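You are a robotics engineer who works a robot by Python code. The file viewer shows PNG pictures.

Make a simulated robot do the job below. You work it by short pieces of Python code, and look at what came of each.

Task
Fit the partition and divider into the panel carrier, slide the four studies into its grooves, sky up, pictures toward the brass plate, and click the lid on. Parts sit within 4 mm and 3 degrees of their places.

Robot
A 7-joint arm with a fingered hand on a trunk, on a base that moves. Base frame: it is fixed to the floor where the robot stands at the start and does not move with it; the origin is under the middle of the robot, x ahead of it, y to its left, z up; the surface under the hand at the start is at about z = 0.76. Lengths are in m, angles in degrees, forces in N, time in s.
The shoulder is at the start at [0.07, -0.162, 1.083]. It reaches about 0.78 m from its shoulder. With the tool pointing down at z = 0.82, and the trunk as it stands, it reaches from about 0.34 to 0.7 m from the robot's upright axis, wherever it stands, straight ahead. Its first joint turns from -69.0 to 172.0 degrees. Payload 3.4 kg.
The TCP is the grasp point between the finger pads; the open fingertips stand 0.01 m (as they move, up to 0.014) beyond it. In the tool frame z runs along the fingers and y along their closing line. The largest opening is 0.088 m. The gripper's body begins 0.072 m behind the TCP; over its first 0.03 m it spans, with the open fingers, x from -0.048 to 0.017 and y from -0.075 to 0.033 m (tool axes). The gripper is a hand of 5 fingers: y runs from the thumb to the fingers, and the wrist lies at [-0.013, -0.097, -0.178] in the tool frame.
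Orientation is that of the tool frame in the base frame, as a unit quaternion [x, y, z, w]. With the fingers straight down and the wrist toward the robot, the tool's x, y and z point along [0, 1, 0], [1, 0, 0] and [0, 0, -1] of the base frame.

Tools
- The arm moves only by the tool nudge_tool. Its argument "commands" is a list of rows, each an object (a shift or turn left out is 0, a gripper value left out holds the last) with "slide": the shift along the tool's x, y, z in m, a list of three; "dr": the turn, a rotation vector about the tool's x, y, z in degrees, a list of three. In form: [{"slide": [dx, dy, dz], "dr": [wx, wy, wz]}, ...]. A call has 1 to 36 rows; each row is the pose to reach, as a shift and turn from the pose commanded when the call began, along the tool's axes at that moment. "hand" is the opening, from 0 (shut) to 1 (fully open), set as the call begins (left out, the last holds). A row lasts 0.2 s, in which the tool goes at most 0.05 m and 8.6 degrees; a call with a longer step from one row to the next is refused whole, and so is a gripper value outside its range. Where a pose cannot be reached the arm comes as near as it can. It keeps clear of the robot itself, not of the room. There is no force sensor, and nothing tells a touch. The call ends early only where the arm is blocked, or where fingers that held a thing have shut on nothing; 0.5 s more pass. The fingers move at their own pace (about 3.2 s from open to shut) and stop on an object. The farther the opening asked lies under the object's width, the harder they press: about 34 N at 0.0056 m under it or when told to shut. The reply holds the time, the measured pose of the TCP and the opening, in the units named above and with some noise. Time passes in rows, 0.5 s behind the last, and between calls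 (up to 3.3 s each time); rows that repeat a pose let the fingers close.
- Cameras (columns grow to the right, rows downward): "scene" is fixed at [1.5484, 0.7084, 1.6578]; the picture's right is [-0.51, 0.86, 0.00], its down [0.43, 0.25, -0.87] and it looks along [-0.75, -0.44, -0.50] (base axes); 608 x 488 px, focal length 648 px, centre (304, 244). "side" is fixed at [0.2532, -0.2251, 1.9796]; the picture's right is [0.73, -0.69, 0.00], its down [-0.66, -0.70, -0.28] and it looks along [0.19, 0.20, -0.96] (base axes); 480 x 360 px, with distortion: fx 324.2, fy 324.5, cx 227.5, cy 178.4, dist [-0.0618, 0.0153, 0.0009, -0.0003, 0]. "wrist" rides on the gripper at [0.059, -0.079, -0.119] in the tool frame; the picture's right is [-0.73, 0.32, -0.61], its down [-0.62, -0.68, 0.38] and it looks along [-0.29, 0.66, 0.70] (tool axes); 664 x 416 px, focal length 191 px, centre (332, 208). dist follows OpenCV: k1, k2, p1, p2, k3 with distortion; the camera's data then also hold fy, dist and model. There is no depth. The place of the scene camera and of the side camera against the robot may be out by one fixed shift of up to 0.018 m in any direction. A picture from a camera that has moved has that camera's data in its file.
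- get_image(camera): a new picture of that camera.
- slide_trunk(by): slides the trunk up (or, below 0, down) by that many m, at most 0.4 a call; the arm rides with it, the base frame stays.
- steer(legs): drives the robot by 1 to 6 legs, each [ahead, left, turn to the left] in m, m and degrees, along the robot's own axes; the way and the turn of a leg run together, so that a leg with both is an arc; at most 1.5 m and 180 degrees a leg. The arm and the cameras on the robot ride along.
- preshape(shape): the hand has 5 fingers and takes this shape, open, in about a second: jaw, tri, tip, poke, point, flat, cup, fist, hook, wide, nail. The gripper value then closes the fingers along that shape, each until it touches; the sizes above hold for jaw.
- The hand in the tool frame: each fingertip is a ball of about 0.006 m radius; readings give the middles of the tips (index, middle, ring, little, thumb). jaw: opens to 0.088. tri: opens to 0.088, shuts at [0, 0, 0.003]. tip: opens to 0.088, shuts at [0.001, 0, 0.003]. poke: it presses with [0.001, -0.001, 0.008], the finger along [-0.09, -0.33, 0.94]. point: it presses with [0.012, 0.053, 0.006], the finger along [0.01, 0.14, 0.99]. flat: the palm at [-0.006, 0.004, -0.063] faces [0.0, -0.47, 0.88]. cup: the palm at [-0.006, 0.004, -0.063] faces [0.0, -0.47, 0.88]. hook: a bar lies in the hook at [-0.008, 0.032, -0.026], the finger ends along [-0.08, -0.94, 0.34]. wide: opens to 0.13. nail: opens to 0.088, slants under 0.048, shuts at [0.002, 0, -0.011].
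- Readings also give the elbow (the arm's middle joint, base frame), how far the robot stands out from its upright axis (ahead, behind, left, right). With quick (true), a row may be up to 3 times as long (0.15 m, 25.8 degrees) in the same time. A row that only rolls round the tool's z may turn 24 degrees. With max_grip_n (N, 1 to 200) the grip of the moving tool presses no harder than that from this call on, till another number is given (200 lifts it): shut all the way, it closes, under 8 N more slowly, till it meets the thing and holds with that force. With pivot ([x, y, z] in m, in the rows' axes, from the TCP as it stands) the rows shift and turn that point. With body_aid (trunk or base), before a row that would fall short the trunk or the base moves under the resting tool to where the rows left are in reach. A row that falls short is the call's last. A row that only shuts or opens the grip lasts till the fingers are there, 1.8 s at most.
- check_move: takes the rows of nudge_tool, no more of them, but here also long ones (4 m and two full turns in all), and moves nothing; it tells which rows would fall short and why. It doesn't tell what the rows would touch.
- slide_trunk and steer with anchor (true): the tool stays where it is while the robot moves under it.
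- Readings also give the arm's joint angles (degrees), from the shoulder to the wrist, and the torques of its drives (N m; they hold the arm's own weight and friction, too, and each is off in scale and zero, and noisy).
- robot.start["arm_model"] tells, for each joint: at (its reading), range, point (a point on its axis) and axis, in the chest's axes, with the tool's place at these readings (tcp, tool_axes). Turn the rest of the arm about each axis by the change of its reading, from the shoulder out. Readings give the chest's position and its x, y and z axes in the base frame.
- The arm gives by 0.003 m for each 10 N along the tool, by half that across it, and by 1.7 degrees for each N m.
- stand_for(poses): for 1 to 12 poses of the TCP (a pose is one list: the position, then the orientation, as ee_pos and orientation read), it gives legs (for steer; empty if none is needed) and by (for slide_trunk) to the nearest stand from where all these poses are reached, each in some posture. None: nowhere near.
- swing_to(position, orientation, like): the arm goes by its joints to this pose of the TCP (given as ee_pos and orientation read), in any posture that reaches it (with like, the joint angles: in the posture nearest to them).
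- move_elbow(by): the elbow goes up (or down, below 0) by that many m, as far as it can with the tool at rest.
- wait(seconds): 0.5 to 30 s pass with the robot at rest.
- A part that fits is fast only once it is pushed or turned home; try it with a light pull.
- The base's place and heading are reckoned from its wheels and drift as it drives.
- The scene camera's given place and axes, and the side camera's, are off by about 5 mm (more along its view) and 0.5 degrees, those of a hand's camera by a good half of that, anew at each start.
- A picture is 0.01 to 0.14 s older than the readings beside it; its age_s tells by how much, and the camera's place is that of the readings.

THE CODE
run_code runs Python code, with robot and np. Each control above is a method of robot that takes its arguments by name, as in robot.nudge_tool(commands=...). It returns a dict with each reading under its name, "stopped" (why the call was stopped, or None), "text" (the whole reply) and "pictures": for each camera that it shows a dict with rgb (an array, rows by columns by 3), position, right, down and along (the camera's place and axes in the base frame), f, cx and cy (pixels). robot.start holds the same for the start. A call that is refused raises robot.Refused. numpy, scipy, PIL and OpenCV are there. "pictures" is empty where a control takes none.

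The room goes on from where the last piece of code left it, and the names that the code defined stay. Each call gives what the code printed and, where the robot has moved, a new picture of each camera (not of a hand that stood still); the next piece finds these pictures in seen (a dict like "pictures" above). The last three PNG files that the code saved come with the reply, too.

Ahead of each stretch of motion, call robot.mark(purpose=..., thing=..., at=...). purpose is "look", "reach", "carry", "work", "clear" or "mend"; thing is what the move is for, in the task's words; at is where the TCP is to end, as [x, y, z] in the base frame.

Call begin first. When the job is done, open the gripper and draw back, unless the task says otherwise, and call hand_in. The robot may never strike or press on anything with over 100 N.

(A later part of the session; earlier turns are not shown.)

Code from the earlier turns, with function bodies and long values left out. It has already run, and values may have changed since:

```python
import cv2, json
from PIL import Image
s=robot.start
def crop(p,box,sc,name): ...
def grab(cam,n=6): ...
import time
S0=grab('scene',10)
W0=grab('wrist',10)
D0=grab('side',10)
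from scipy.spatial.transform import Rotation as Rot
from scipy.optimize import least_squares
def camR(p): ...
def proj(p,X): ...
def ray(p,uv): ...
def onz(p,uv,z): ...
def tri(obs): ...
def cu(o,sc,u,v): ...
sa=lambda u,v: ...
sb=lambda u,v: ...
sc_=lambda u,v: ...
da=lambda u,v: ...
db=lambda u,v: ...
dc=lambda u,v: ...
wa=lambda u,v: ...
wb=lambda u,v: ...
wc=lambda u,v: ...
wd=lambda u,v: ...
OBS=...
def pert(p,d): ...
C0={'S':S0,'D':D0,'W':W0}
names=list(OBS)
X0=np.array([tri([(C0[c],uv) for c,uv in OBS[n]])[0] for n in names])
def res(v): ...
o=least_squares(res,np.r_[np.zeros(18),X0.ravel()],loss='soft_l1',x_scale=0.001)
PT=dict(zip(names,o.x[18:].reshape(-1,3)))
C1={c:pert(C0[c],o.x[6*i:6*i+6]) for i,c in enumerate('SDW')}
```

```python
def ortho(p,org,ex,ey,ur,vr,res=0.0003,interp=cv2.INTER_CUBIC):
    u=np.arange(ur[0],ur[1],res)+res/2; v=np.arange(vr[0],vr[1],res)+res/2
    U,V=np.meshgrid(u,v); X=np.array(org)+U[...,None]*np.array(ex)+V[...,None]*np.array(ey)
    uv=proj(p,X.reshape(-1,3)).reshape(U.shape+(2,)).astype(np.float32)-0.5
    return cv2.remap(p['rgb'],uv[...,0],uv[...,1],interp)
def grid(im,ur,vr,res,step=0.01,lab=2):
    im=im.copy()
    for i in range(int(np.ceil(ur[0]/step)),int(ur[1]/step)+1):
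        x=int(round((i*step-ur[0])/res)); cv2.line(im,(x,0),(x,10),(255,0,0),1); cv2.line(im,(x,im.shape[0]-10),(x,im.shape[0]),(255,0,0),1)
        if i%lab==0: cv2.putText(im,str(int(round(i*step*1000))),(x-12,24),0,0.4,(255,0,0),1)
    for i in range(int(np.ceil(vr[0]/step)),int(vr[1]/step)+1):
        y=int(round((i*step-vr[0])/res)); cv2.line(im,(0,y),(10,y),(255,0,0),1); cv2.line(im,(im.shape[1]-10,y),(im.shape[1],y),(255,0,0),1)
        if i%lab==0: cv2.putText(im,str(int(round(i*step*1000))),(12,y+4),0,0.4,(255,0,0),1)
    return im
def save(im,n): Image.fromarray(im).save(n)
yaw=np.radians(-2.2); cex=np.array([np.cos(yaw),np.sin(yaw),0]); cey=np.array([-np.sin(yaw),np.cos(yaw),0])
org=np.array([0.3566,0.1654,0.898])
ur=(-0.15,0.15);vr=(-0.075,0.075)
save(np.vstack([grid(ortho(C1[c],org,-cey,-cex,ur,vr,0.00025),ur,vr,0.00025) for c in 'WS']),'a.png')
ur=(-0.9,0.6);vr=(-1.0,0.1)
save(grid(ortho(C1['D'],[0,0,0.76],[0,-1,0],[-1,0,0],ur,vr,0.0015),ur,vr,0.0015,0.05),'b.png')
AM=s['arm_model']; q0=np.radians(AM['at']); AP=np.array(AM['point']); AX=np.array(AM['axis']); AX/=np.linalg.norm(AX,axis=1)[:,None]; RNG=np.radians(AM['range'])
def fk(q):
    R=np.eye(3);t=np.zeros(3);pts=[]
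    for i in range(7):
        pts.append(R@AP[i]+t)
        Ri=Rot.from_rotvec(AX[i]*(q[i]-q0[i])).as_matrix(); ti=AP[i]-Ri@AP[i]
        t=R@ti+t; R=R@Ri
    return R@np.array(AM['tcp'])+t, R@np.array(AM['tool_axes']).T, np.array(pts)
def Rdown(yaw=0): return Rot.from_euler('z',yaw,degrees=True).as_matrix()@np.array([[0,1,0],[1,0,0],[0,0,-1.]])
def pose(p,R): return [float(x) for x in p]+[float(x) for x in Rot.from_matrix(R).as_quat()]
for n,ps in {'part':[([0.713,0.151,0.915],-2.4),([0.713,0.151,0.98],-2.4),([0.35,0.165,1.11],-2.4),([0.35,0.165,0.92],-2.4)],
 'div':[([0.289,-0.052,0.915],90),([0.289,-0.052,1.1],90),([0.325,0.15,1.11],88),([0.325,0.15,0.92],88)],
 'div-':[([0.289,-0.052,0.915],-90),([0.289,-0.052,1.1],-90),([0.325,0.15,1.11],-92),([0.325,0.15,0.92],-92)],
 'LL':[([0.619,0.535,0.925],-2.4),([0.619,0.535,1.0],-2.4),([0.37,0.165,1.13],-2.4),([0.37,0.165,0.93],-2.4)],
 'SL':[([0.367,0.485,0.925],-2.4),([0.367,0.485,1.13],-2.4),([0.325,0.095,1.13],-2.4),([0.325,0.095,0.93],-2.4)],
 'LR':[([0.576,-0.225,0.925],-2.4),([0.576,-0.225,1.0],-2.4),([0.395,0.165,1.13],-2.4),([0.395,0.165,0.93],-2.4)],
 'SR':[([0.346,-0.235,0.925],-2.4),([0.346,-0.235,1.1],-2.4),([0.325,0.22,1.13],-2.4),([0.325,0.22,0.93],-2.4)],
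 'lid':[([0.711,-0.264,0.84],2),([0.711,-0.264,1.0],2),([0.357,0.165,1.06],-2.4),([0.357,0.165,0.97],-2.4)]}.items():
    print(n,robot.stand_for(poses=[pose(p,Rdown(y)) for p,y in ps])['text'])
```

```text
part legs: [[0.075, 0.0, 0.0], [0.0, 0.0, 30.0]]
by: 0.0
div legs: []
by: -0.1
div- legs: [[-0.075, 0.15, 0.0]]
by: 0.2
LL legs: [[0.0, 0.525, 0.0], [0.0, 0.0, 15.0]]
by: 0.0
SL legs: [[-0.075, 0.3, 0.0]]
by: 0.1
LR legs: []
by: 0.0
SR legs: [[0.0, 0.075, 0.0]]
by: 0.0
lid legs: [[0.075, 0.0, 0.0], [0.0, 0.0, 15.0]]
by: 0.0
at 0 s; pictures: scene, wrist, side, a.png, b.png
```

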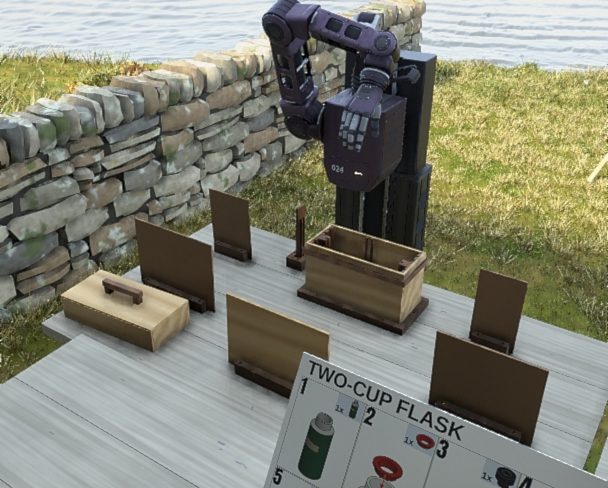

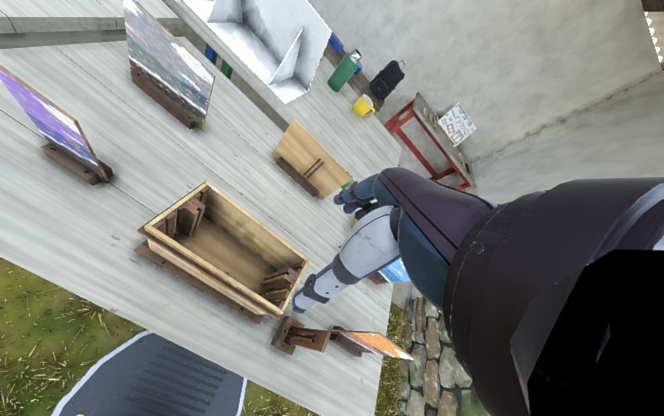

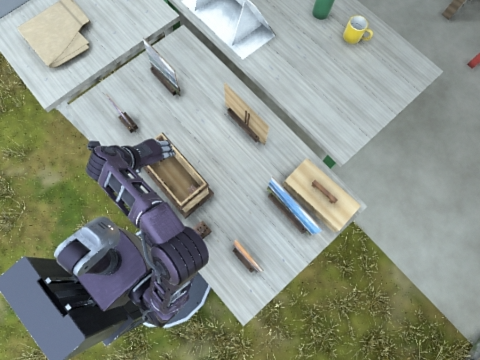

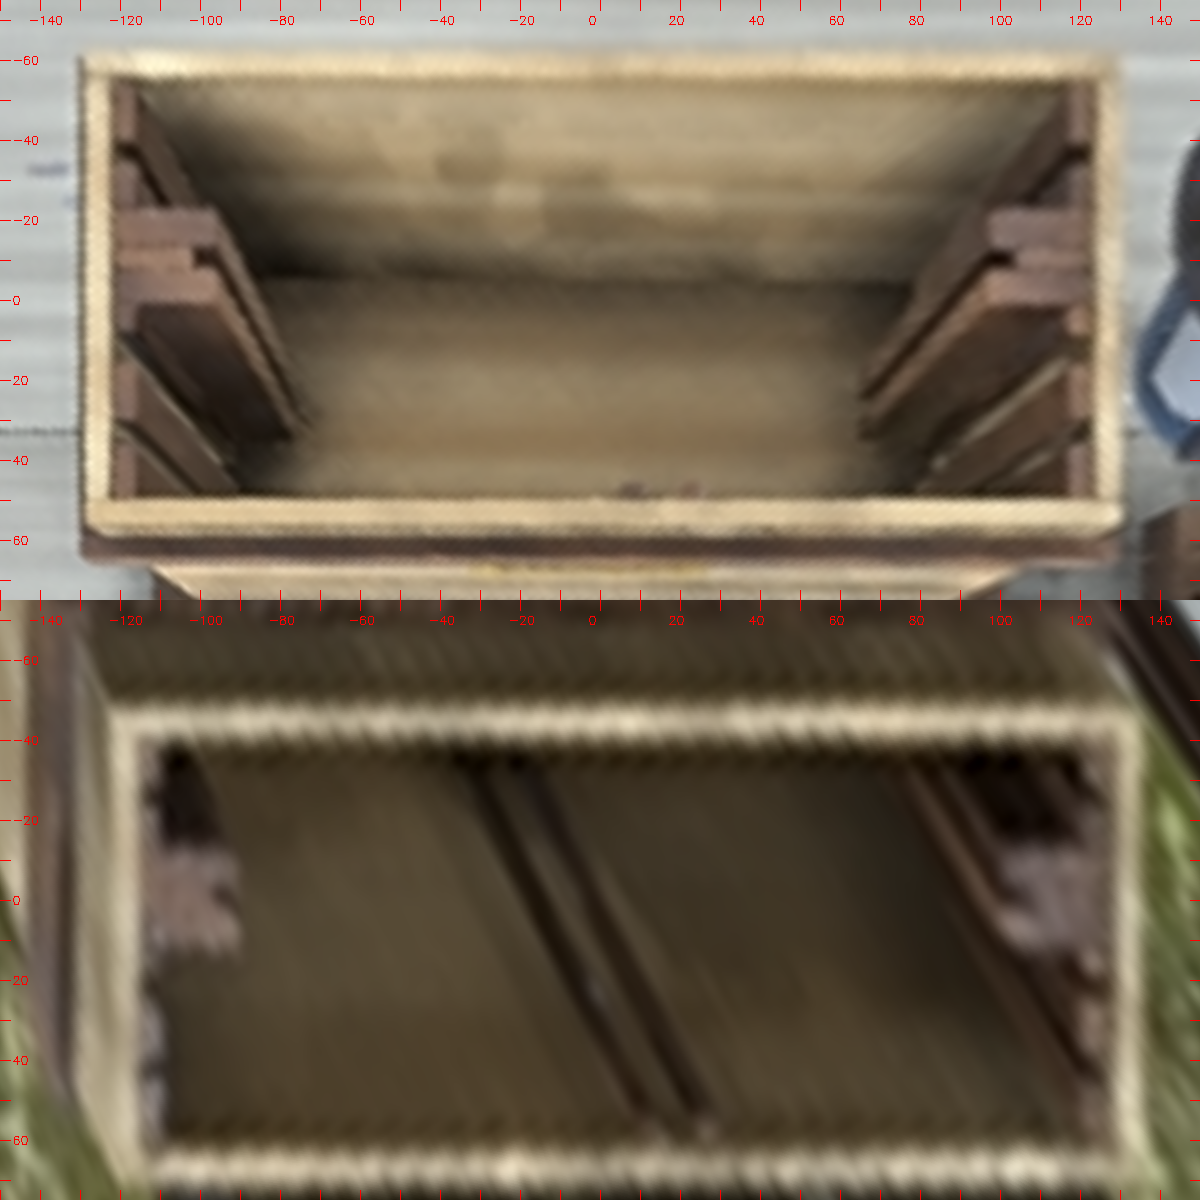

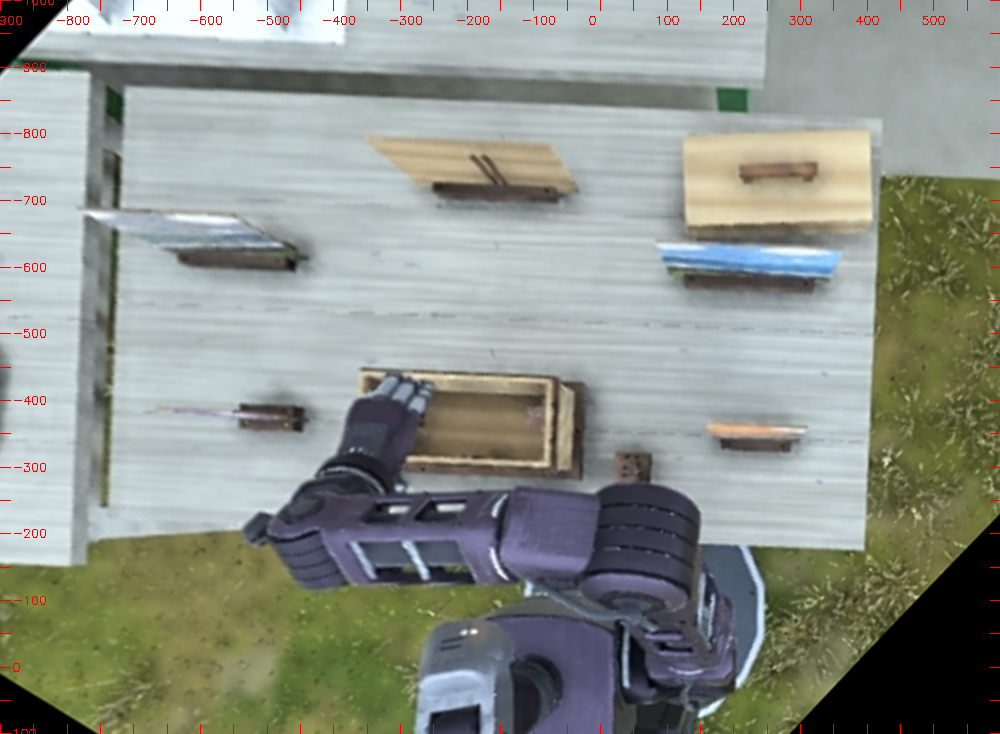

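```python
def rotv(a,th):
    K=np.array([[0,-a[2],a[1]],[a[2],0,-a[0]],[-a[1],a[0],0]]); return np.eye(3)+np.sin(th)*K+(1-np.cos(th))*K@K
TCP0=np.array(AM['tcp']);TA0=np.array(AM['tool_axes']).T
def fkj(q):
    R=np.eye(3);t=np.zeros(3);pts=np.zeros((7,3));ax=np.zeros((7,3))
    for i in range(7):
        pts[i]=R@AP[i]+t; ax[i]=R@AX[i]
        Ri=rotv(AX[i],q[i]-q0[i]); t=R@(AP[i]-Ri@AP[i])+t; R=R@Ri
    p=R@TCP0+t
    return p,R@TA0,pts,np.vstack([np.cross(ax,p-pts).T,ax.T])
def ik(p,R,q,it=60):
    q=q.copy()
    for k in range(it):
        pp,RR,pts,J=fkj(q); E=R@RR.T
        e=np.r_[p-pp,0.3*Rot.from_matrix(E).as_rotvec()]; J[3:]*=0.3
        Jp=J.T@np.linalg.inv(J@J.T+1e-4*np.eye(6))
        lo=q-RNG[:,0];hi=RNG[:,1]-q
        g=np.exp(-lo/0.25)-np.exp(-hi/0.25)
        dq=Jp@e+(np.eye(7)-Jp@J)@g*(0.3 if k<it-5 else 0)
        q=np.clip(q+dq/max(1,np.abs(dq).max()/0.3),RNG[:,0],RNG[:,1])
    m=np.degrees(np.minimum(q-RNG[:,0],RNG[:,1]-q).min())
    er=np.linalg.norm(e)
    return q,(m if er<0.002 else -er*1000),pts
def tochest(p,R,st):
    Rz=Rot.from_euler('z',st[2],degrees=True).as_matrix()
    return Rz.T@(np.array(p)-[st[0],st[1],1.083+st[3]]),Rz.T@R
TASK={'part':[([0.713,0.151,0.915],-2.4),([0.713,0.151,0.98],-2.4)],
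 'box':[([0.325,0.1,1.13],-2.4),([0.325,0.1,0.93],-2.4),([0.39,0.2,1.13],-2.4),([0.39,0.2,0.93],-2.4)],
 'div':[([0.289,-0.052,0.915],90),([0.289,-0.052,1.1],90),([0.325,0.15,1.11],88),([0.325,0.15,0.92],88)],
 'LL':[([0.619,0.535,0.925],-2.4),([0.619,0.535,1.0],-2.4)],
 'SL':[([0.367,0.485,0.925],-2.4),([0.367,0.485,1.1],-2.4)],
 'LR':[([0.576,-0.225,0.925],-2.4),([0.576,-0.225,1.05],-2.4)],
 'SR':[([0.346,-0.235,0.925],-2.4),([0.346,-0.235,1.12],-2.4)],
 'lid':[([0.711,-0.264,0.84],2),([0.711,-0.264,1.0],2)]}
def evalst(st,keys,verbose=False):
    out={}
    for k in keys:
        q=q0.copy();ms=[]
        for p,y in TASK[k]:
            q,m,pts=ik(*tochest(p,Rdown(y),st),q,35); ms.append(round(m))
            if verbose: print(k,p,np.degrees(q).round(),round(m),pts[3].round(2))
        out[k]=min(ms)
    return out
t0=time.time()
for st in [(0,0,0,0),(0,0,0,0.2),(0,0,0,0.35),(0.05,0.15,0,0.2),(0.08,0.15,0,0.2),(0.1,0.1,0,0.2),(0.1,0.15,0,0.3),(0.0,0.1,30,0.2),(0.03,0.1,30,0.3),(0,0.25,0,0.2),(0,0.4,0,0.2),(0,0.5,0,0.2),(0,0.5,0,0.35),(0,0.4,20,0.3),(0,0.35,30,0.2)]:
    print(st,evalst(st,TASK))
print(time.time()-t0)
```

```text
(0, 0, 0, 0) {'part': -88, 'box': 3, 'div': -65, 'LL': -549, 'SL': -462, 'LR': 17, 'SR': -65, 'lid': -30}
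(0, 0, 0, 0.2) {'part': -115, 'box': 1, 'div': -92, 'LL': -541, 'SL': -483, 'LR': 26, 'SR': -65, 'lid': -72}
(0, 0, 0, 0.35) {'part': -187, 'box': 0, 'div': 9, 'LL': -619, 'SL': -487, 'LR': 15, 'SR': -162, 'lid': -321}
(0.05, 0.15, 0, 0.2) {'part': 25, 'box': -170, 'div': -618, 'LL': -357, 'SL': -197, 'LR': 26, 'SR': 7, 'lid': -144}
(0.08, 0.15, 0, 0.2) {'part': 28, 'box': -212, 'div': -439, 'LL': -414, 'SL': -207, 'LR': 28, 'SR': 4, 'lid': -1447}
(0.1, 0.1, 0, 0.2) {'part': 24, 'box': -137, 'div': -412, 'LL': -483, 'SL': -287, 'LR': 20, 'SR': -71, 'lid': -430}
(0.1, 0.15, 0, 0.3) {'part': 24, 'box': -207, 'div': -548, 'LL': -397, 'SL': -226, 'LR': 18, 'SR': -150, 'lid': -1450}
(0.0, 0.1, 30, 0.2) {'part': 29, 'box': -196, 'div': -355, 'LL': -120, 'SL': 1, 'LR': 29, 'SR': -70, 'lid': -1478}
(0.03, 0.1, 30, 0.3) {'part': 31, 'box': -215, 'div': -242, 'LL': -140, 'SL': -58, 'LR': -222, 'SR': -49, 'lid': -90}
(0, 0.25, 0, 0.2) {'part': -12, 'box': -141, 'div': -526, 'LL': -269, 'SL': -43, 'LR': -142, 'SR': -34, 'lid': -163}
(0, 0.4, 0, 0.2) {'part': -28, 'box': -51, 'div': -867, 'LL': 6, 'SL': 5, 'LR': -399, 'SR': -384, 'lid': -472}
(0, 0.5, 0, 0.2) {'part': -173, 'box': 6, 'div': -913, 'LL': 25, 'SL': 2, 'LR': -442, 'SR': -514, 'lid': -523}
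(0, 0.5, 0, 0.35) {'part': -204, 'box': 3, 'div': -997, 'LL': -24, 'SL': -12, 'LR': -278, 'SR': -595, 'lid': -463}
(0, 0.4, 20, 0.3) {'part': -191, 'box': -151, 'div': -1050, 'LL': 25, 'SL': 0, 'LR': -405, 'SR': -501, 'lid': -581}
(0, 0.35, 30, 0.2) {'part': 39, 'box': -146, 'div': -1034, 'LL': 18, 'SL': 3, 'LR': -385, 'SR': -607, 'lid': -463}
2.8953704833984375
at 0 s; pictures: none, as the robot has not moved
```

```python
SEEDS=[q0,np.radians([60,30,0,70,0,0,0]),np.radians([100,60,-60,80,-30,40,-40]),np.radians([40,40,20,90,60,-40,0]),np.radians([40,40,20,90,-60,40,0]),np.radians([40,20,0,90,120,-40,90]),np.radians([40,20,0,90,-90,40,-90])]
def ikbest(p,R):
    return max((ik(p,R,sd,40) for sd in SEEDS),key=lambda x:x[1])
for dz in (0.05,-0.15,-0.35):
    print('dz',dz,' cols y=',np.arange(0.35,-0.5,-0.1))
    for x in np.arange(0.3,0.76,0.05):
        print(round(x,2),[round(ikbest(np.array([x,y,dz]),Rdown(0))[1]) for y in np.arange(0.35,-0.5,-0.1)])
for p in [(0.45,0.15,-0.15),(0.45,-0.15,-0.15),(0.6,-0.15,-0.15)]:
    q,m,pts=ikbest(np.array(p),Rdown(0));print(p,np.degrees(q).round(),m,pts[3])
```

```text
dz 0.05  cols y= [ 0.35  0.25  0.15  0.05 -0.05 -0.15 -0.25 -0.35 -0.45]
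0.3 [-178, 2, 8, 8, 4, 7, 11, 15, 14]
0.35 [-192, 1, 10, 11, 7, 0, 17, 18, 17]
0.4 [-213, -7, 12, 13, 10, 5, 19, 19, 16]
0.45 [-197, -31, 12, 14, 13, 8, 3, 20, 18]
0.5 [-233, -81, 12, 15, 14, 11, 8, 4, 17]
0.55 [-223, -151, 9, 15, 15, 13, 11, 9, 6]
0.6 [-230, -105, -24, 13, 15, 14, 13, 10, -6]
0.65 [-261, -160, -56, 6, 12, 13, 11, 4, -34]
0.7 [-242, -156, -80, -34, -16, -8, -15, -35, -70]
0.75 [-271, -183, -105, -71, -52, -49, -57, -77, -105]
dz -0.15  cols y= [ 0.35  0.25  0.15  0.05 -0.05 -0.15 -0.25 -0.35 -0.45]
0.3 [-202, -66, 5, 1, -132, -167, -106, 2, 3]
0.35 [-191, -43, 9, 8, -47, -90, -40, 9, 6]
0.4 [-189, -25, 12, 17, 5, 0, 5, 17, 35]
0.45 [-187, -15, 14, 20, 15, 11, 15, 27, 25]
0.5 [-236, 0, 15, 21, 20, 18, 19, 23, 37]
0.55 [-274, -46, 15, 21, 22, 22, 24, 21, 19]
0.6 [-244, -141, 13, 22, 24, 25, 27, 21, 20]
0.65 [-283, -101, 3, 23, 26, 28, 27, 22, 18]
0.7 [-190, -148, -44, 13, 26, 28, 22, 19, -38]
0.75 [-279, -170, -88, -41, -19, -12, -20, -41, -82]
dz -0.35  cols y= [ 0.35  0.25  0.15  0.05 -0.05 -0.15 -0.25 -0.35 -0.45]
0.3 [-193, -88, -16, 1, -8, -18, 1, 14, 29]
0.35 [-197, -56, 3, 4, -11, -9, 8, 20, 32]
0.4 [-216, -34, 8, 8, 5, 4, 17, 28, 40]
0.45 [-205, -17, 12, 12, 12, 9, 21, 35, 45]
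0.5 [-237, -37, 14, 17, 17, 14, 23, 33, 41]
0.55 [-265, -79, 14, 22, 23, 20, 26, 36, 38]
0.6 [-323, -115, 9, 27, 29, 29, 37, 35, 36]
0.65 [-292, -186, -39, 22, 36, 39, 33, 37, -30]
0.7 [-318, -163, -79, -22, 23, 33, 21, -29, -76]
0.75 [-283, -180, -104, -66, -40, -36, -46, -70, -108]
(0.45, 0.15, -0.15) [ 124.   -9. -118.  100.   82.  -63.  111.] 14.10948245003279 [ 0.3263 -0.0884  0.1589]
(0.45, -0.15, -0.15) [ 118.   55. -117.  133.   62.  -69.   84.] 11.45249519090976 [ 0.2519 -0.3986  0.0819]
(0.6, -0.15, -0.15) [ 110.   39. -115.   93. -108.   56. -118.] 25.090048307592998 [ 0.3134 -0.3372  0.077 ]
at 0 s; pictures: none, as the robot has not moved
```

```python
ps=[robot.get_image(camera='wrist') for i in range(4)]
for r in ps:
    p=r['pictures']['wrist']; print(p['position'],p['right'],p['along'],p['age_s'],r['text'][:200])
a=np.array([r['pictures']['wrist']['rgb'] for r in ps],float); print(a.std(0).mean())
print([m for m in dir(robot) if not m.startswith('_')])
r=robot.check_move(commands=[{'slide':[0,0.1,0.15]},{'slide':[-0.13,0.356,0.234]}]); print(r['text'])
p=s['pictures']['wrist']; Rt=Rot.from_quat(s['orientation']).as_matrix()
print(Rt.T@(p['position']-s['ee_pos']), camR(p)@Rt)
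print(W0['rgb'][205:222,250].astype(int))
```

```text
[0.2281 0.1933 1.2694] [ 0.3228 -0.7268  0.6063] [ 0.6572 -0.2888 -0.6961] 0.026 taken
[0.2281 0.1933 1.2694] [ 0.3228 -0.7268  0.6063] [ 0.6572 -0.2888 -0.6961] 0.026 taken
[0.2281 0.1933 1.2694] [ 0.3228 -0.7268  0.6063] [ 0.6572 -0.2888 -0.6961] 0.026 taken
[0.2281 0.1933 1.2694] [ 0.3228 -0.7268  0.6063] [ 0.6572 -0.2888 -0.6961] 0.026 taken
4.678827790995416
['Refused', 'start']
every row is in reach
fingertips at the last pose, as now bent (base frame): [[0.711, 0.01, 0.914], [0.712, -0.004, 0.913], [0.712, -0.018, 0.916], [0.71, -0.031, 0.932], [0.612, 0.005, 0.915]]
[ 0.0592 -0.0789 -0.1198] [[-0.7259  0.3219 -0.6078]
 [-0.6237 -0.6805  0.3845]
 [-0.2898  0.6582  0.6948]]
[[185 188 185]
 [187 190 187]
 [192 195 192]
 [195 198 195]
 [195 199 195]
 [202 206 202]
 [207 210 205]
 [203 204 198]
 [197 194 182]
 [207 198 177]
 [224 208 177]
 [231 210 173]
 [224 202 162]
 [193 172 132]
 [175 154 117]
 [182 162 128]
 [187 168 135]]
at 0 s; pictures: scene, wrist, side
```

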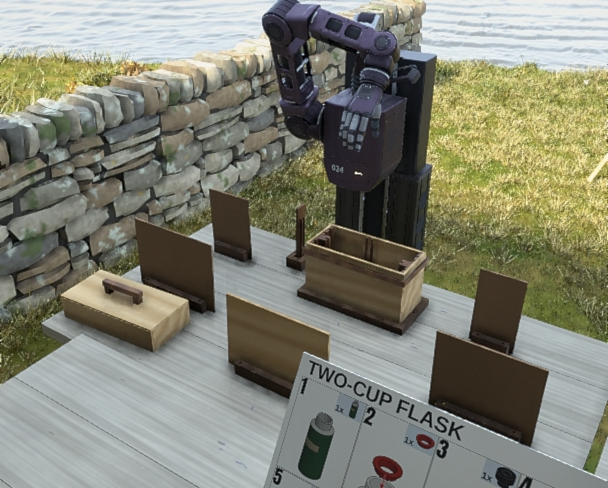

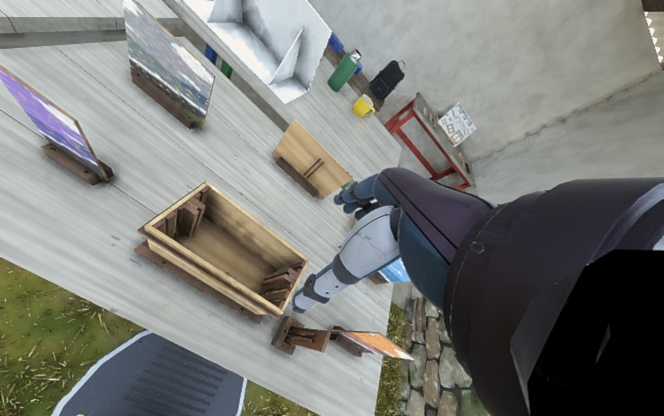

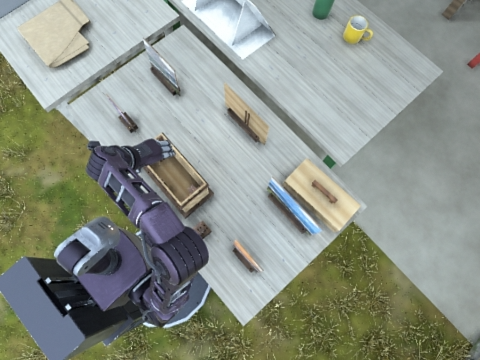

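```python
from scipy.spatial.transform import Slerp
ST={'p':np.array(s['ee_pos']),'R':Rot.from_quat(s['orientation']).as_matrix(),'last':s}
LOG=[]
def rep(r,sync=False):
    ST['last']=r; LOG.append({k:v for k,v in r.items() if k!='pictures'})
    p=np.array(r['ee_pos']);R=Rot.from_quat(r['orientation']).as_matrix()
    print('t',r['t'],'stop',r['stopped'],'pos',p,'err',(p-ST['p'])*1000,'rerr',np.degrees(Rot.from_matrix(R@ST['R'].T).as_rotvec()).round(2),'w',r['width'])
    print('   q',r['joint angles'],'tq',r['joint torques'],'base',r['robot x, y, heading'],'chest',r['chest position'])
    if sync or r['stopped']: ST['p']=p;ST['R']=R
    if r['stopped']: print(r['text'])
    return r
def rows_of(poses):
    return [{'slide':[float(x) for x in ST['R'].T@(p-ST['p'])],'dr':[float(x) for x in np.degrees(Rot.from_matrix(ST['R'].T@R).as_rotvec())]} for p,R in poses]
def path(wps,v=0.04,w=7.0,blend=0.03,acc=0.015,vend=None):
    """smooth path through waypoints (p,R); corners rounded; v = max m per row"""
    P=[ST['p']]+[np.array(p,float) for p,R in wps]; Rs=[ST['R']]
    for p,R in wps: Rs.append(Rs[-1] if R is None else R)
    L=[max(np.linalg.norm(P[i+1]-P[i]),np.degrees(Rot.from_matrix(Rs[i].T@Rs[i+1]).magnitude())/w*v,1e-5) for i in range(len(wps))]
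    cs=np.r_[0,np.cumsum(L)]; sl=Slerp(cs,Rot.from_matrix(np.array(Rs))); P=np.array(P)
    lin=lambda u:np.array([np.interp(u,cs,P[:,k]) for k in range(3)])
    def at(u):
        for i in range(1,len(cs)-1):
            b=min(blend,L[i-1]/2,L[i]/2)
            if abs(u-cs[i])<b:
                t=(u-cs[i]+b)/(2*b); return (1-t)**2*lin(cs[i]-b)+2*t*(1-t)*P[i]+t*t*lin(cs[i]+b)
        return lin(u)
    uu=np.linspace(0,cs[-1],2001); um=(uu[1:]+uu[:-1])/2
    sp=np.minimum(v,np.sqrt(2*acc*np.minimum(um,cs[-1]-um)))
    tt=np.r_[0,np.cumsum(np.diff(uu)/sp)]; n=max(1,int(np.ceil(tt[-1])))
    us=np.clip(np.interp(np.arange(1,n+1)/n*tt[-1],tt,uu),0,cs[-1])
    return [(at(u),sl(u).as_matrix()) for u in us]
def run(poses,**kw):
    r=robot.nudge_tool(commands=rows_of(poses),**kw)
    ST['p'],ST['R']=np.array(poses[-1][0]),poses[-1][1]
    return rep(r)
def go(wps,v=0.04,w=7.0,blend=0.03,acc=0.015,**kw): return run(path(wps,v,w,blend,acc),**kw)
def mark(pu,th,at): robot.mark(purpose=pu,thing=th,at=[round(float(x),4) for x in at])
def snap(cam='wrist',n=12):
    ims=[]
    for i in range(n):
        p=robot.get_image(camera=cam)['pictures'][cam]; ims.append(p['rgb'].astype(np.float32))
    p=dict(p); p['flt']=np.mean(ims,0); p['rgb']=np.clip(p['flt']+0.5,0,255).astype(np.uint8)
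    r=ST['last']; p['tp']=np.array(r['ee_pos']); p['tR']=Rot.from_quat(r['orientation']).as_matrix(); p['tips']=np.array(r['fingertips']); p['cmd']=(ST['p'].copy(),ST['R'].copy())
    return p
W0=snap('wrist',16);S0=snap('scene',16);D0=snap('side',16)
mark('reach','partition',[0.713,0.155,0.92])
r=go([([0.43,0.085,0.97],Rdown(-2.4))],hand=0.4)
print(r['fingertips'])
W1=snap();S1=snap('scene')
crop(W1,(0,100,400,416),3,'a.png')
```

```text
t 3.0 stop None pos [0.43   0.0858 0.9713] err [0.  0.8 1.3] rerr [-0.08 -0.08  0.13] w 0.0353
   q [133.6, 1.6, -118.5, 114.0, -95.0, 62.9, -66.3] tq [10.3, 2.13, 3.32, -2.81, -0.39, 0.2, 0.01] base [-0.003, 0.0009, -0.3] chest [0.0007, -0.0007, 1.0836]
[[0.0048, 0.0223, 0.0032], [-0.0088, 0.0239, 0.0036], [-0.0234, 0.0236, -0.0007], [-0.0347, 0.0253, -0.0098], [0.0003, -0.0237, 0.002]]
at 3 s; pictures: scene, wrist, side, a.png
```

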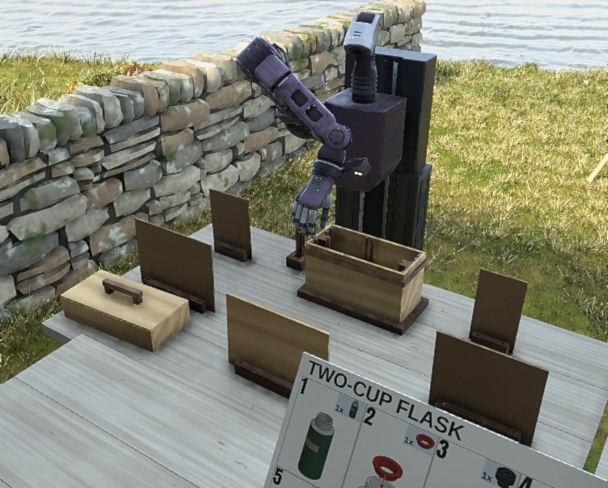

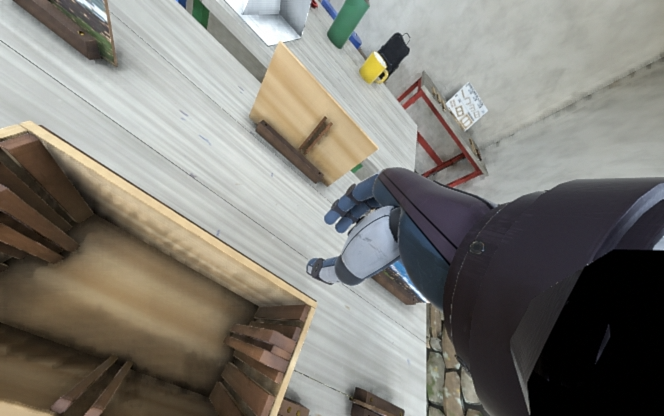

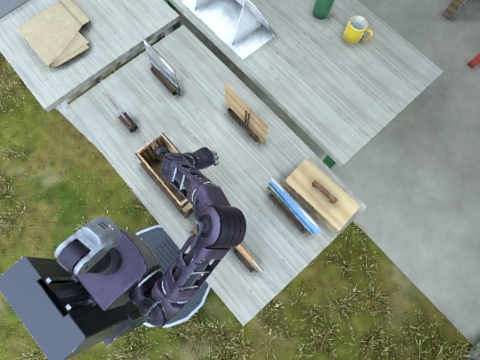

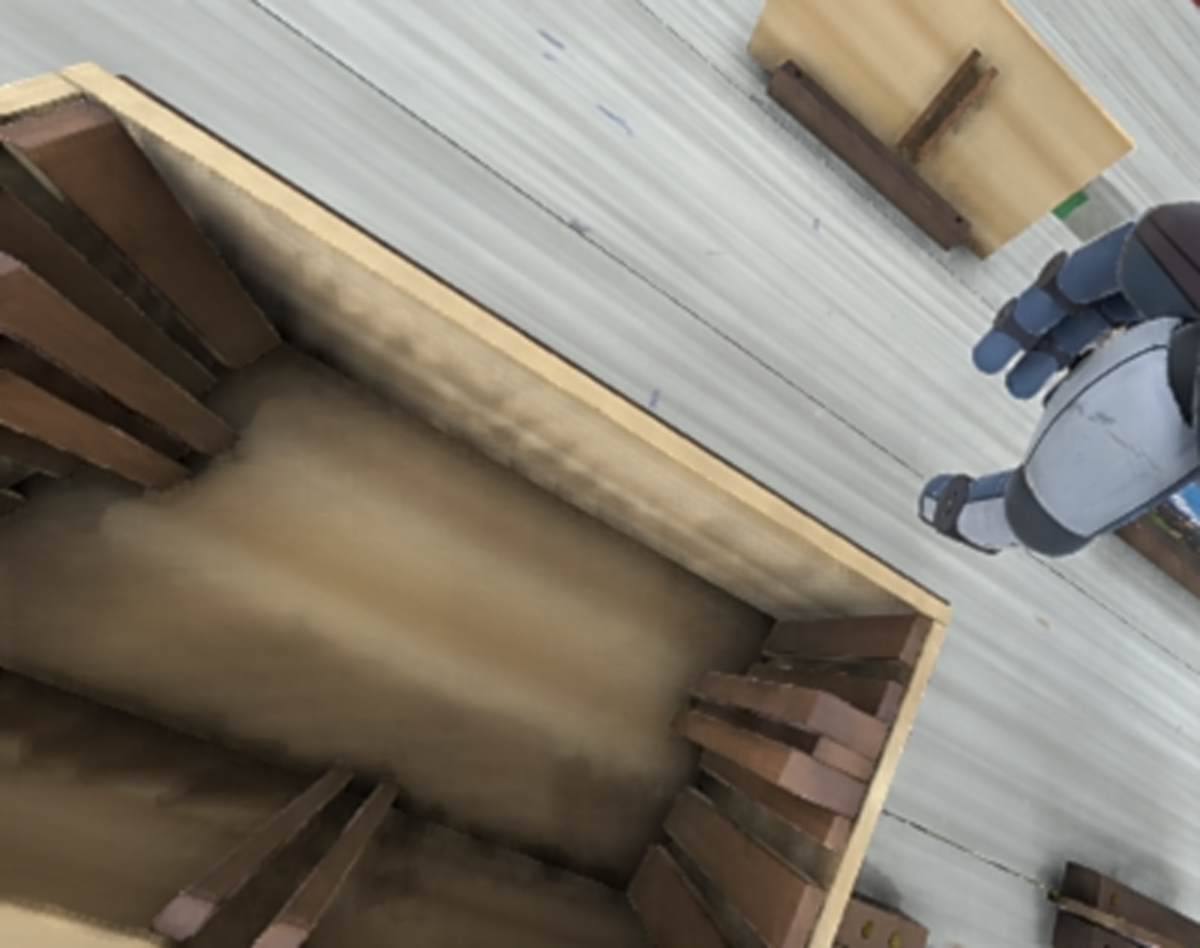

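```python
org=np.array([0.3566,0.1654,0.9])
ur=(-0.15,0.15);vr=(-0.075,0.075)
def gam(im,g=0.7): return (255*(im/255.)**g).astype(np.uint8)
save(np.vstack([grid(gam(ortho(c,org,-cey,-cex,ur,vr,0.00025)),ur,vr,0.00025) for c in (W0,W1)]),'a.png')
crop(gam(W1['rgb']),(200,290,330,416),8,'b.png')
crop(gam(W1['rgb']),(0,110,130,290),6,'c.png')
```

```text
at 3 s; pictures: a.png, b.png, c.png
```

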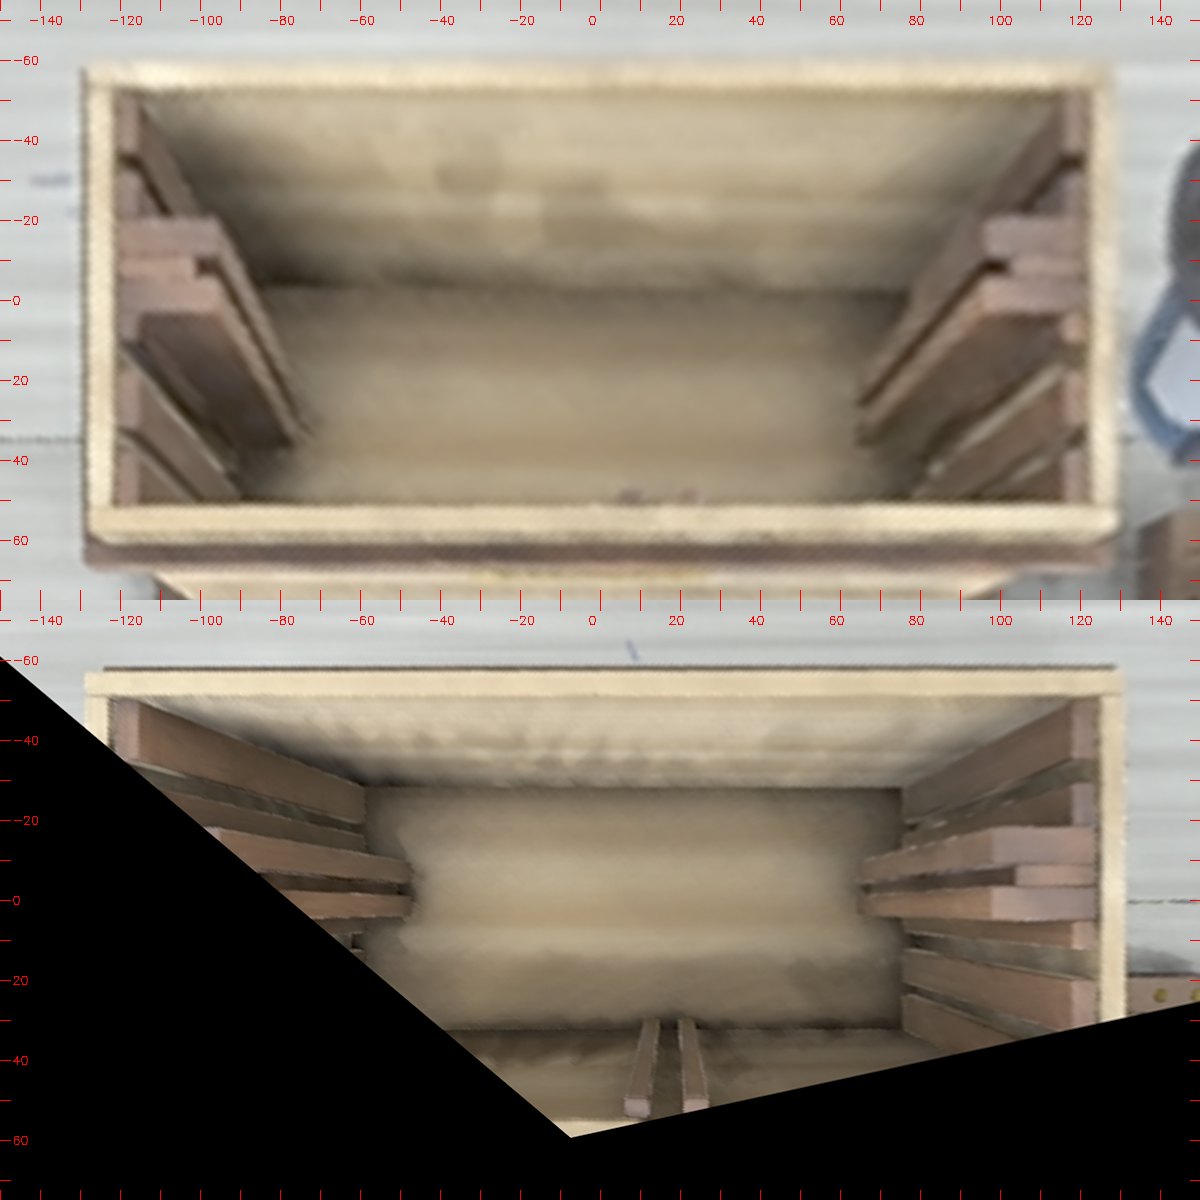

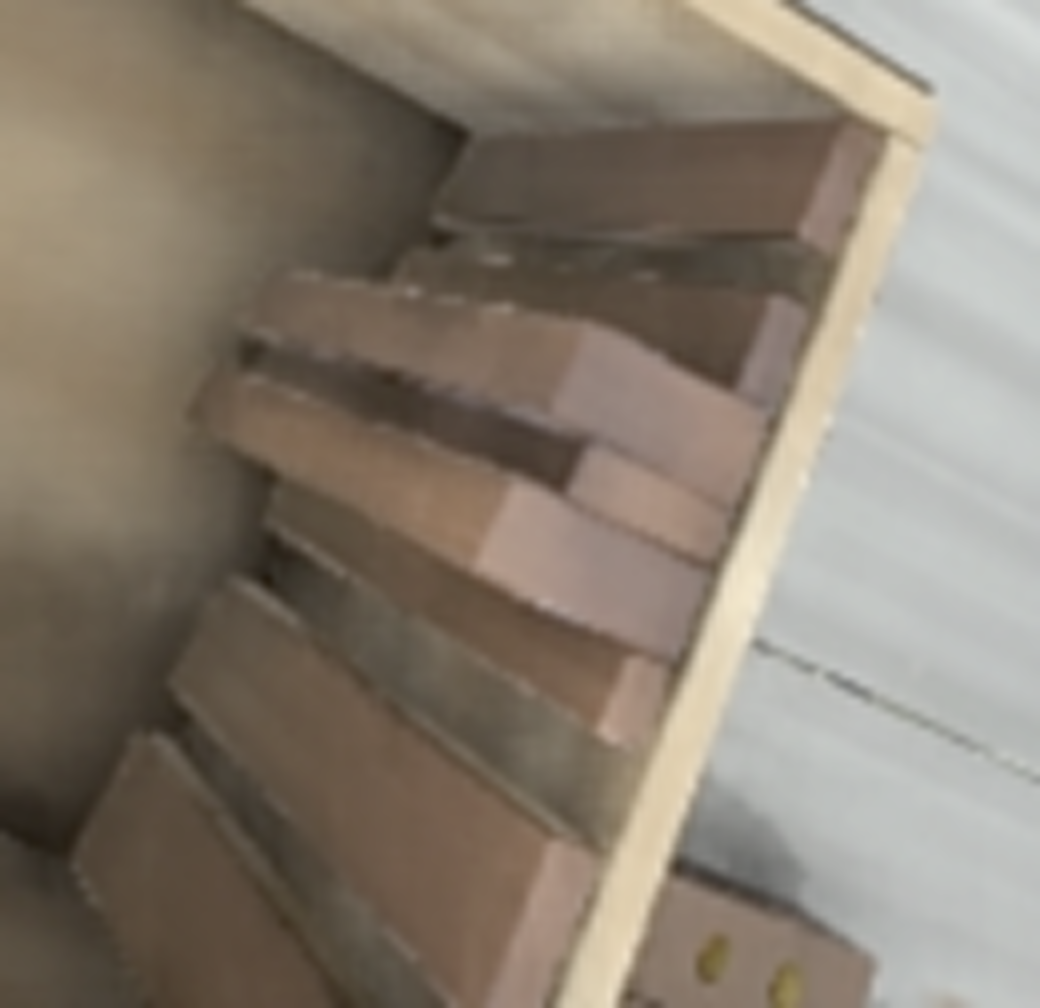

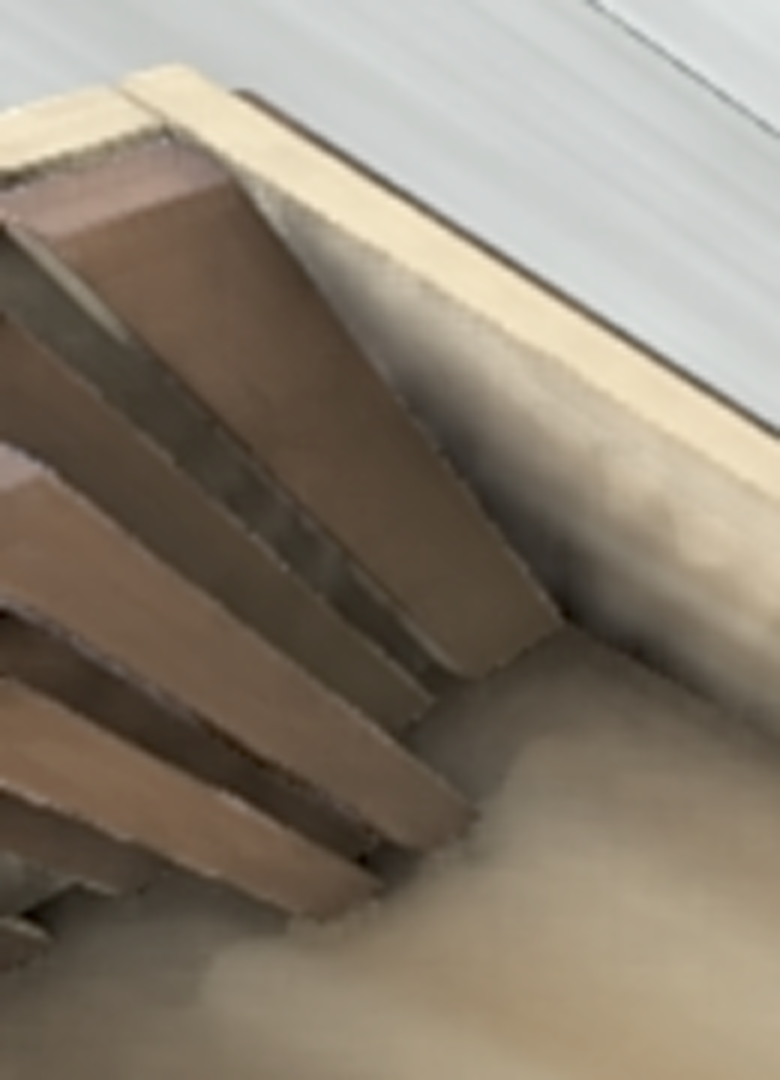

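```python
from scipy.ndimage import map_coordinates, gaussian_filter1d
CH={'L':np.array([.3,.55,.15]),'Y':np.array([1,0,-1.]),'B':np.array([0,0,1.]),'R':np.array([1.,0,0]),'G':np.array([0,1.,0])}
def measure(p,A,B,N,ch='L',pol=1,rng=2.5,seg=10,thr=4,mask=None):
    """edge A-B (3D); N a 3D direction: pol=+1 means channel rises along N; ch 'A': any colour change"""
    A=np.array(A);B=np.array(B); ts=np.linspace(0,1,200); X=A+ts[:,None]*(B-A)
    ok=((X-p['position'])@p['along'])>0.02
    uv=proj(p,X); H,Wd=p['flt'].shape[:2]; m=rng+3
    ok&=(uv[:,0]>m)&(uv[:,0]<Wd-m)&(uv[:,1]>m)&(uv[:,1]<H-m)
    if ok.sum()<2: return np.zeros((0,2))
    a=uv[ok][0];b=uv[ok][-1]; L=np.linalg.norm(b-a)
    if L<2: return np.zeros((0,2))
    d=(b-a)/L; n=np.array([-d[1],d[0]]); Xm=X[ok].mean(0)
    if (proj(p,Xm+1e-3*np.array(N))[0]-proj(p,Xm)[0])@n<0: n=-n
    k=max(1,int(L/seg)); out=[]; ss=np.arange(-rng-2,rng+2.01,0.1)
    for i in range(k):
        tt=np.linspace(i*L/k,(i+1)*L/k,int(2*L/k)+2); c=a+d*tt.mean()
        if mask is not None and any(mask[int(q[1]),int(q[0])] for q in (a+d*tt[0],c,a+d*tt[-1])): continue
        Q=(a+tt[:,None,None]*d+ss[None,:,None]*n-0.5).astype(np.float32)
        pr=cv2.remap(p['flt'],Q[...,0],Q[...,1],cv2.INTER_CUBIC,borderMode=cv2.BORDER_REPLICATE).mean(0)
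        g=gaussian_filter1d(pr,3,axis=0,order=1,mode='nearest')*10
        g=np.linalg.norm(g,axis=1)/1.7 if ch=='A' else pol*(g@CH[ch])
        w=np.where(np.abs(ss)<=rng)[0]; j=w[np.argmax(g[w])]
        if g[j]<thr or j in (w[0],w[-1]): continue
        lo=j;hi=j
        while lo>0 and g[lo-1]>0.6*g[j] and g[lo-1]<=g[lo]+1e-6: lo-=1
        while hi<len(g)-1 and g[hi+1]>0.6*g[j] and g[hi+1]<=g[hi]+1e-6: hi+=1
        ww=g[lo:hi+1]-0.6*g[j]
        out.append(c+n*(ss[lo:hi+1]@ww/ww.sum()))
    return np.array(out).reshape(-1,2)
def lres(p,A,B,N,pts):
    A=np.array(A);B=np.array(B)
    nn=np.cross(A-p['position'],B-p['position']); 
    if nn@np.array(N)<0: nn=-nn
    l=camR(p)@nn; xy=(pts-[p['cx'],p['cy']])/[p['f'],p.get('fy',p['f'])]
    if 'dist' in p: xy=cv2.undistortPoints(xy[:,None,:].astype(float),np.eye(3),p['dist'])[:,0]
    return (xy@l[:2]+l[2])/np.hypot(l[0],l[1])*p['f']
def T(v): return np.array(v[:3]),Rot.from_rotvec(v[3:6]).as_matrix()
def xf(TT,e): t,R=TT; return (R@np.array(e[0])+t,R@np.array(e[1])+t,R@np.array(e[2],float))
CD={'a':0.052,'b':0.1215,'t':0.006,'h':0.139}
def car_edges(d=None):
    d=d or CD; a,b,t,h=d['a'],d['b'],d['t'],d['h']
    return {'far_in':((a,-b+.01,0),(a,b-.01,0),(1,0,0),'L',1),'near_in1':((-a,-b+.008,0),(-a,-.03,0),(-1,0,0),'L',1),'near_in2':((-a,0,0),(-a,b-.008,0),(-1,0,0),'L',1),
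     'l_in':((-a+.003,b,0),(a-.003,b,0),(0,1,0),'L',1),'r_in':((-a+.003,-b,0),(a-.003,-b,0),(0,-1,0),'L',1),
     'far_out':((a+t,-b,0),(a+t,b,0),(1,0,0),'Y',-1),'l_out':((-a,b+t,0),(a,b+t,0),(0,1,0),'Y',-1),'r_out':((-a,-b-t,0),(a,-b-t,0),(0,-1,0),'Y',-1),
     'far_floor':((a,-b+.01,-h),(a,b-.01,-h),(1,0,0),'A',1)}
def show(p,segs,box,sc,name,pts=None,g=0.8):
    x0,y0,x1,y1=box; im=cv2.resize(gam(p['rgb'][y0:y1,x0:x1],g),None,fx=sc,fy=sc,interpolation=cv2.INTER_CUBIC)
    for sg in segs:
        A,B=np.array(sg[0]),np.array(sg[1]); n=max(3,min(300,int(np.linalg.norm(np.diff(proj(p,[A,B]),axis=0))*sc/7)))
        X=A+np.linspace(0,1,n)[:,None]*(B-A); X=X[(X-p['position'])@p['along']>0.02]
        for u in (proj(p,X)-[x0,y0])*sc if len(X) else []:
            if 0<=u[0]<im.shape[1] and 0<=u[1]<im.shape[0]: im[max(0,int(u[1]-.5)):int(u[1]-.5)+2,max(0,int(u[0]-.5)):int(u[0]-.5)+2]=(255,0,0)
    if pts is not None:
        for u in (pts-[x0,y0])*sc: cv2.circle(im,(int(u[0]),int(u[1])),2,(0,255,0),-1)
    if name: save(im,name)
    return im
def fit(p,edges,v0,sig,rngs=(4,2,1.5),mask=None,verbose=True,prior=None,sp=0.2):
    """fit pose v (6) + extra params; edges(v)->dict"""
    v=np.array(v0,float); pr=np.array(v0 if prior is None else prior,float); sig=np.array(sig,float)
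    for rg in rngs:
        E=edges(v); M={k:measure(p,*xf(T(v),e),e[3],e[4],rg,mask=mask) for k,e in E.items()}; M={k:m for k,m in M.items() if len(m)}
        def f(z):
            vv=pr+z*sig; E=edges(vv); r=np.concatenate([lres(p,*xf(T(vv),E[k]),m) for k,m in M.items()])/sp
            return np.r_[np.sign(r)*np.sqrt(4*np.log1p(r*r/4)),z]
        o=least_squares(f,(v-pr)/sig); v=pr+o.x*sig
    E=edges(v); sd=np.sqrt(np.diag(np.linalg.inv(o.jac.T@o.jac)))*sig
    if verbose:
        print('  '+'; '.join('%s n%d %.2f/%.2f'%(k,len(m),np.median(r),r.std()) for k,m in M.items() for r in [lres(p,*xf(T(v),E[k]),m)]))
        print('  pos',v[:3],'rot',np.degrees(v[3:6]).round(2),'extra',v[6:],'sd',(sd[:3]*1000).round(2),np.degrees(sd[3:6]).round(2),(sd[6:]*1000).round(2))
    return v,M
CAR=np.array([0.3566,0.1654,0.904,0,0,np.radians(-2.2)])
for i,p in enumerate((W0,W1)):
    v,M=fit(p,lambda v:car_edges(dict(a=v[6],b=0.1215,t=v[7],h=v[8])),np.r_[CAR,0.052,0.006,0.139],[.005,.005,.005,.01,.01,.02,.002,.001,.003])
    show(p,[xf(T(v),e) for e in car_edges(dict(a=v[6],b=0.1215,t=v[7],h=v[8])).values()],[(130,170,320,330),(0,110,330,416)][i],[6,3][i],'ab'[i]+'.png',np.vstack(list(M.values())))
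```

```text
far_in n11 0.06/0.09; near_in1 n4 -0.05/0.06; near_in2 n7 0.05/0.10; l_in n6 -0.09/0.07; r_in n5 -0.05/0.09; far_out n12 -0.09/0.06; l_out n6 0.07/0.01; r_out n5 0.02/0.13; far_floor n8 0.00/0.29
  pos [0.3562 0.1651 0.9033] rot [ 0.13  0.02 -2.09] extra [0.0519 0.0063 0.1384] sd [0.14 0.19 0.33] [0.26 0.29 0.09] [0.13 0.12 1.87]
  far_in n30 -0.10/0.17; near_in2 n3 -0.07/0.18; l_in n1 1.12/0.00; r_in n10 0.24/0.10; far_out n32 0.04/0.10; l_out n1 -0.15/0.00; r_out n10 -0.22/0.06; far_floor n16 0.01/0.40
  pos [0.3549 0.1633 0.9034] rot [ 0.27 -0.07 -2.1 ] extra [0.0519 0.0062 0.14  ] sd [0.05 0.43 0.2 ] [0.26 0.16 0.08] [0.05 0.04 2.36]
at 3 s; pictures: a.png, b.png
```

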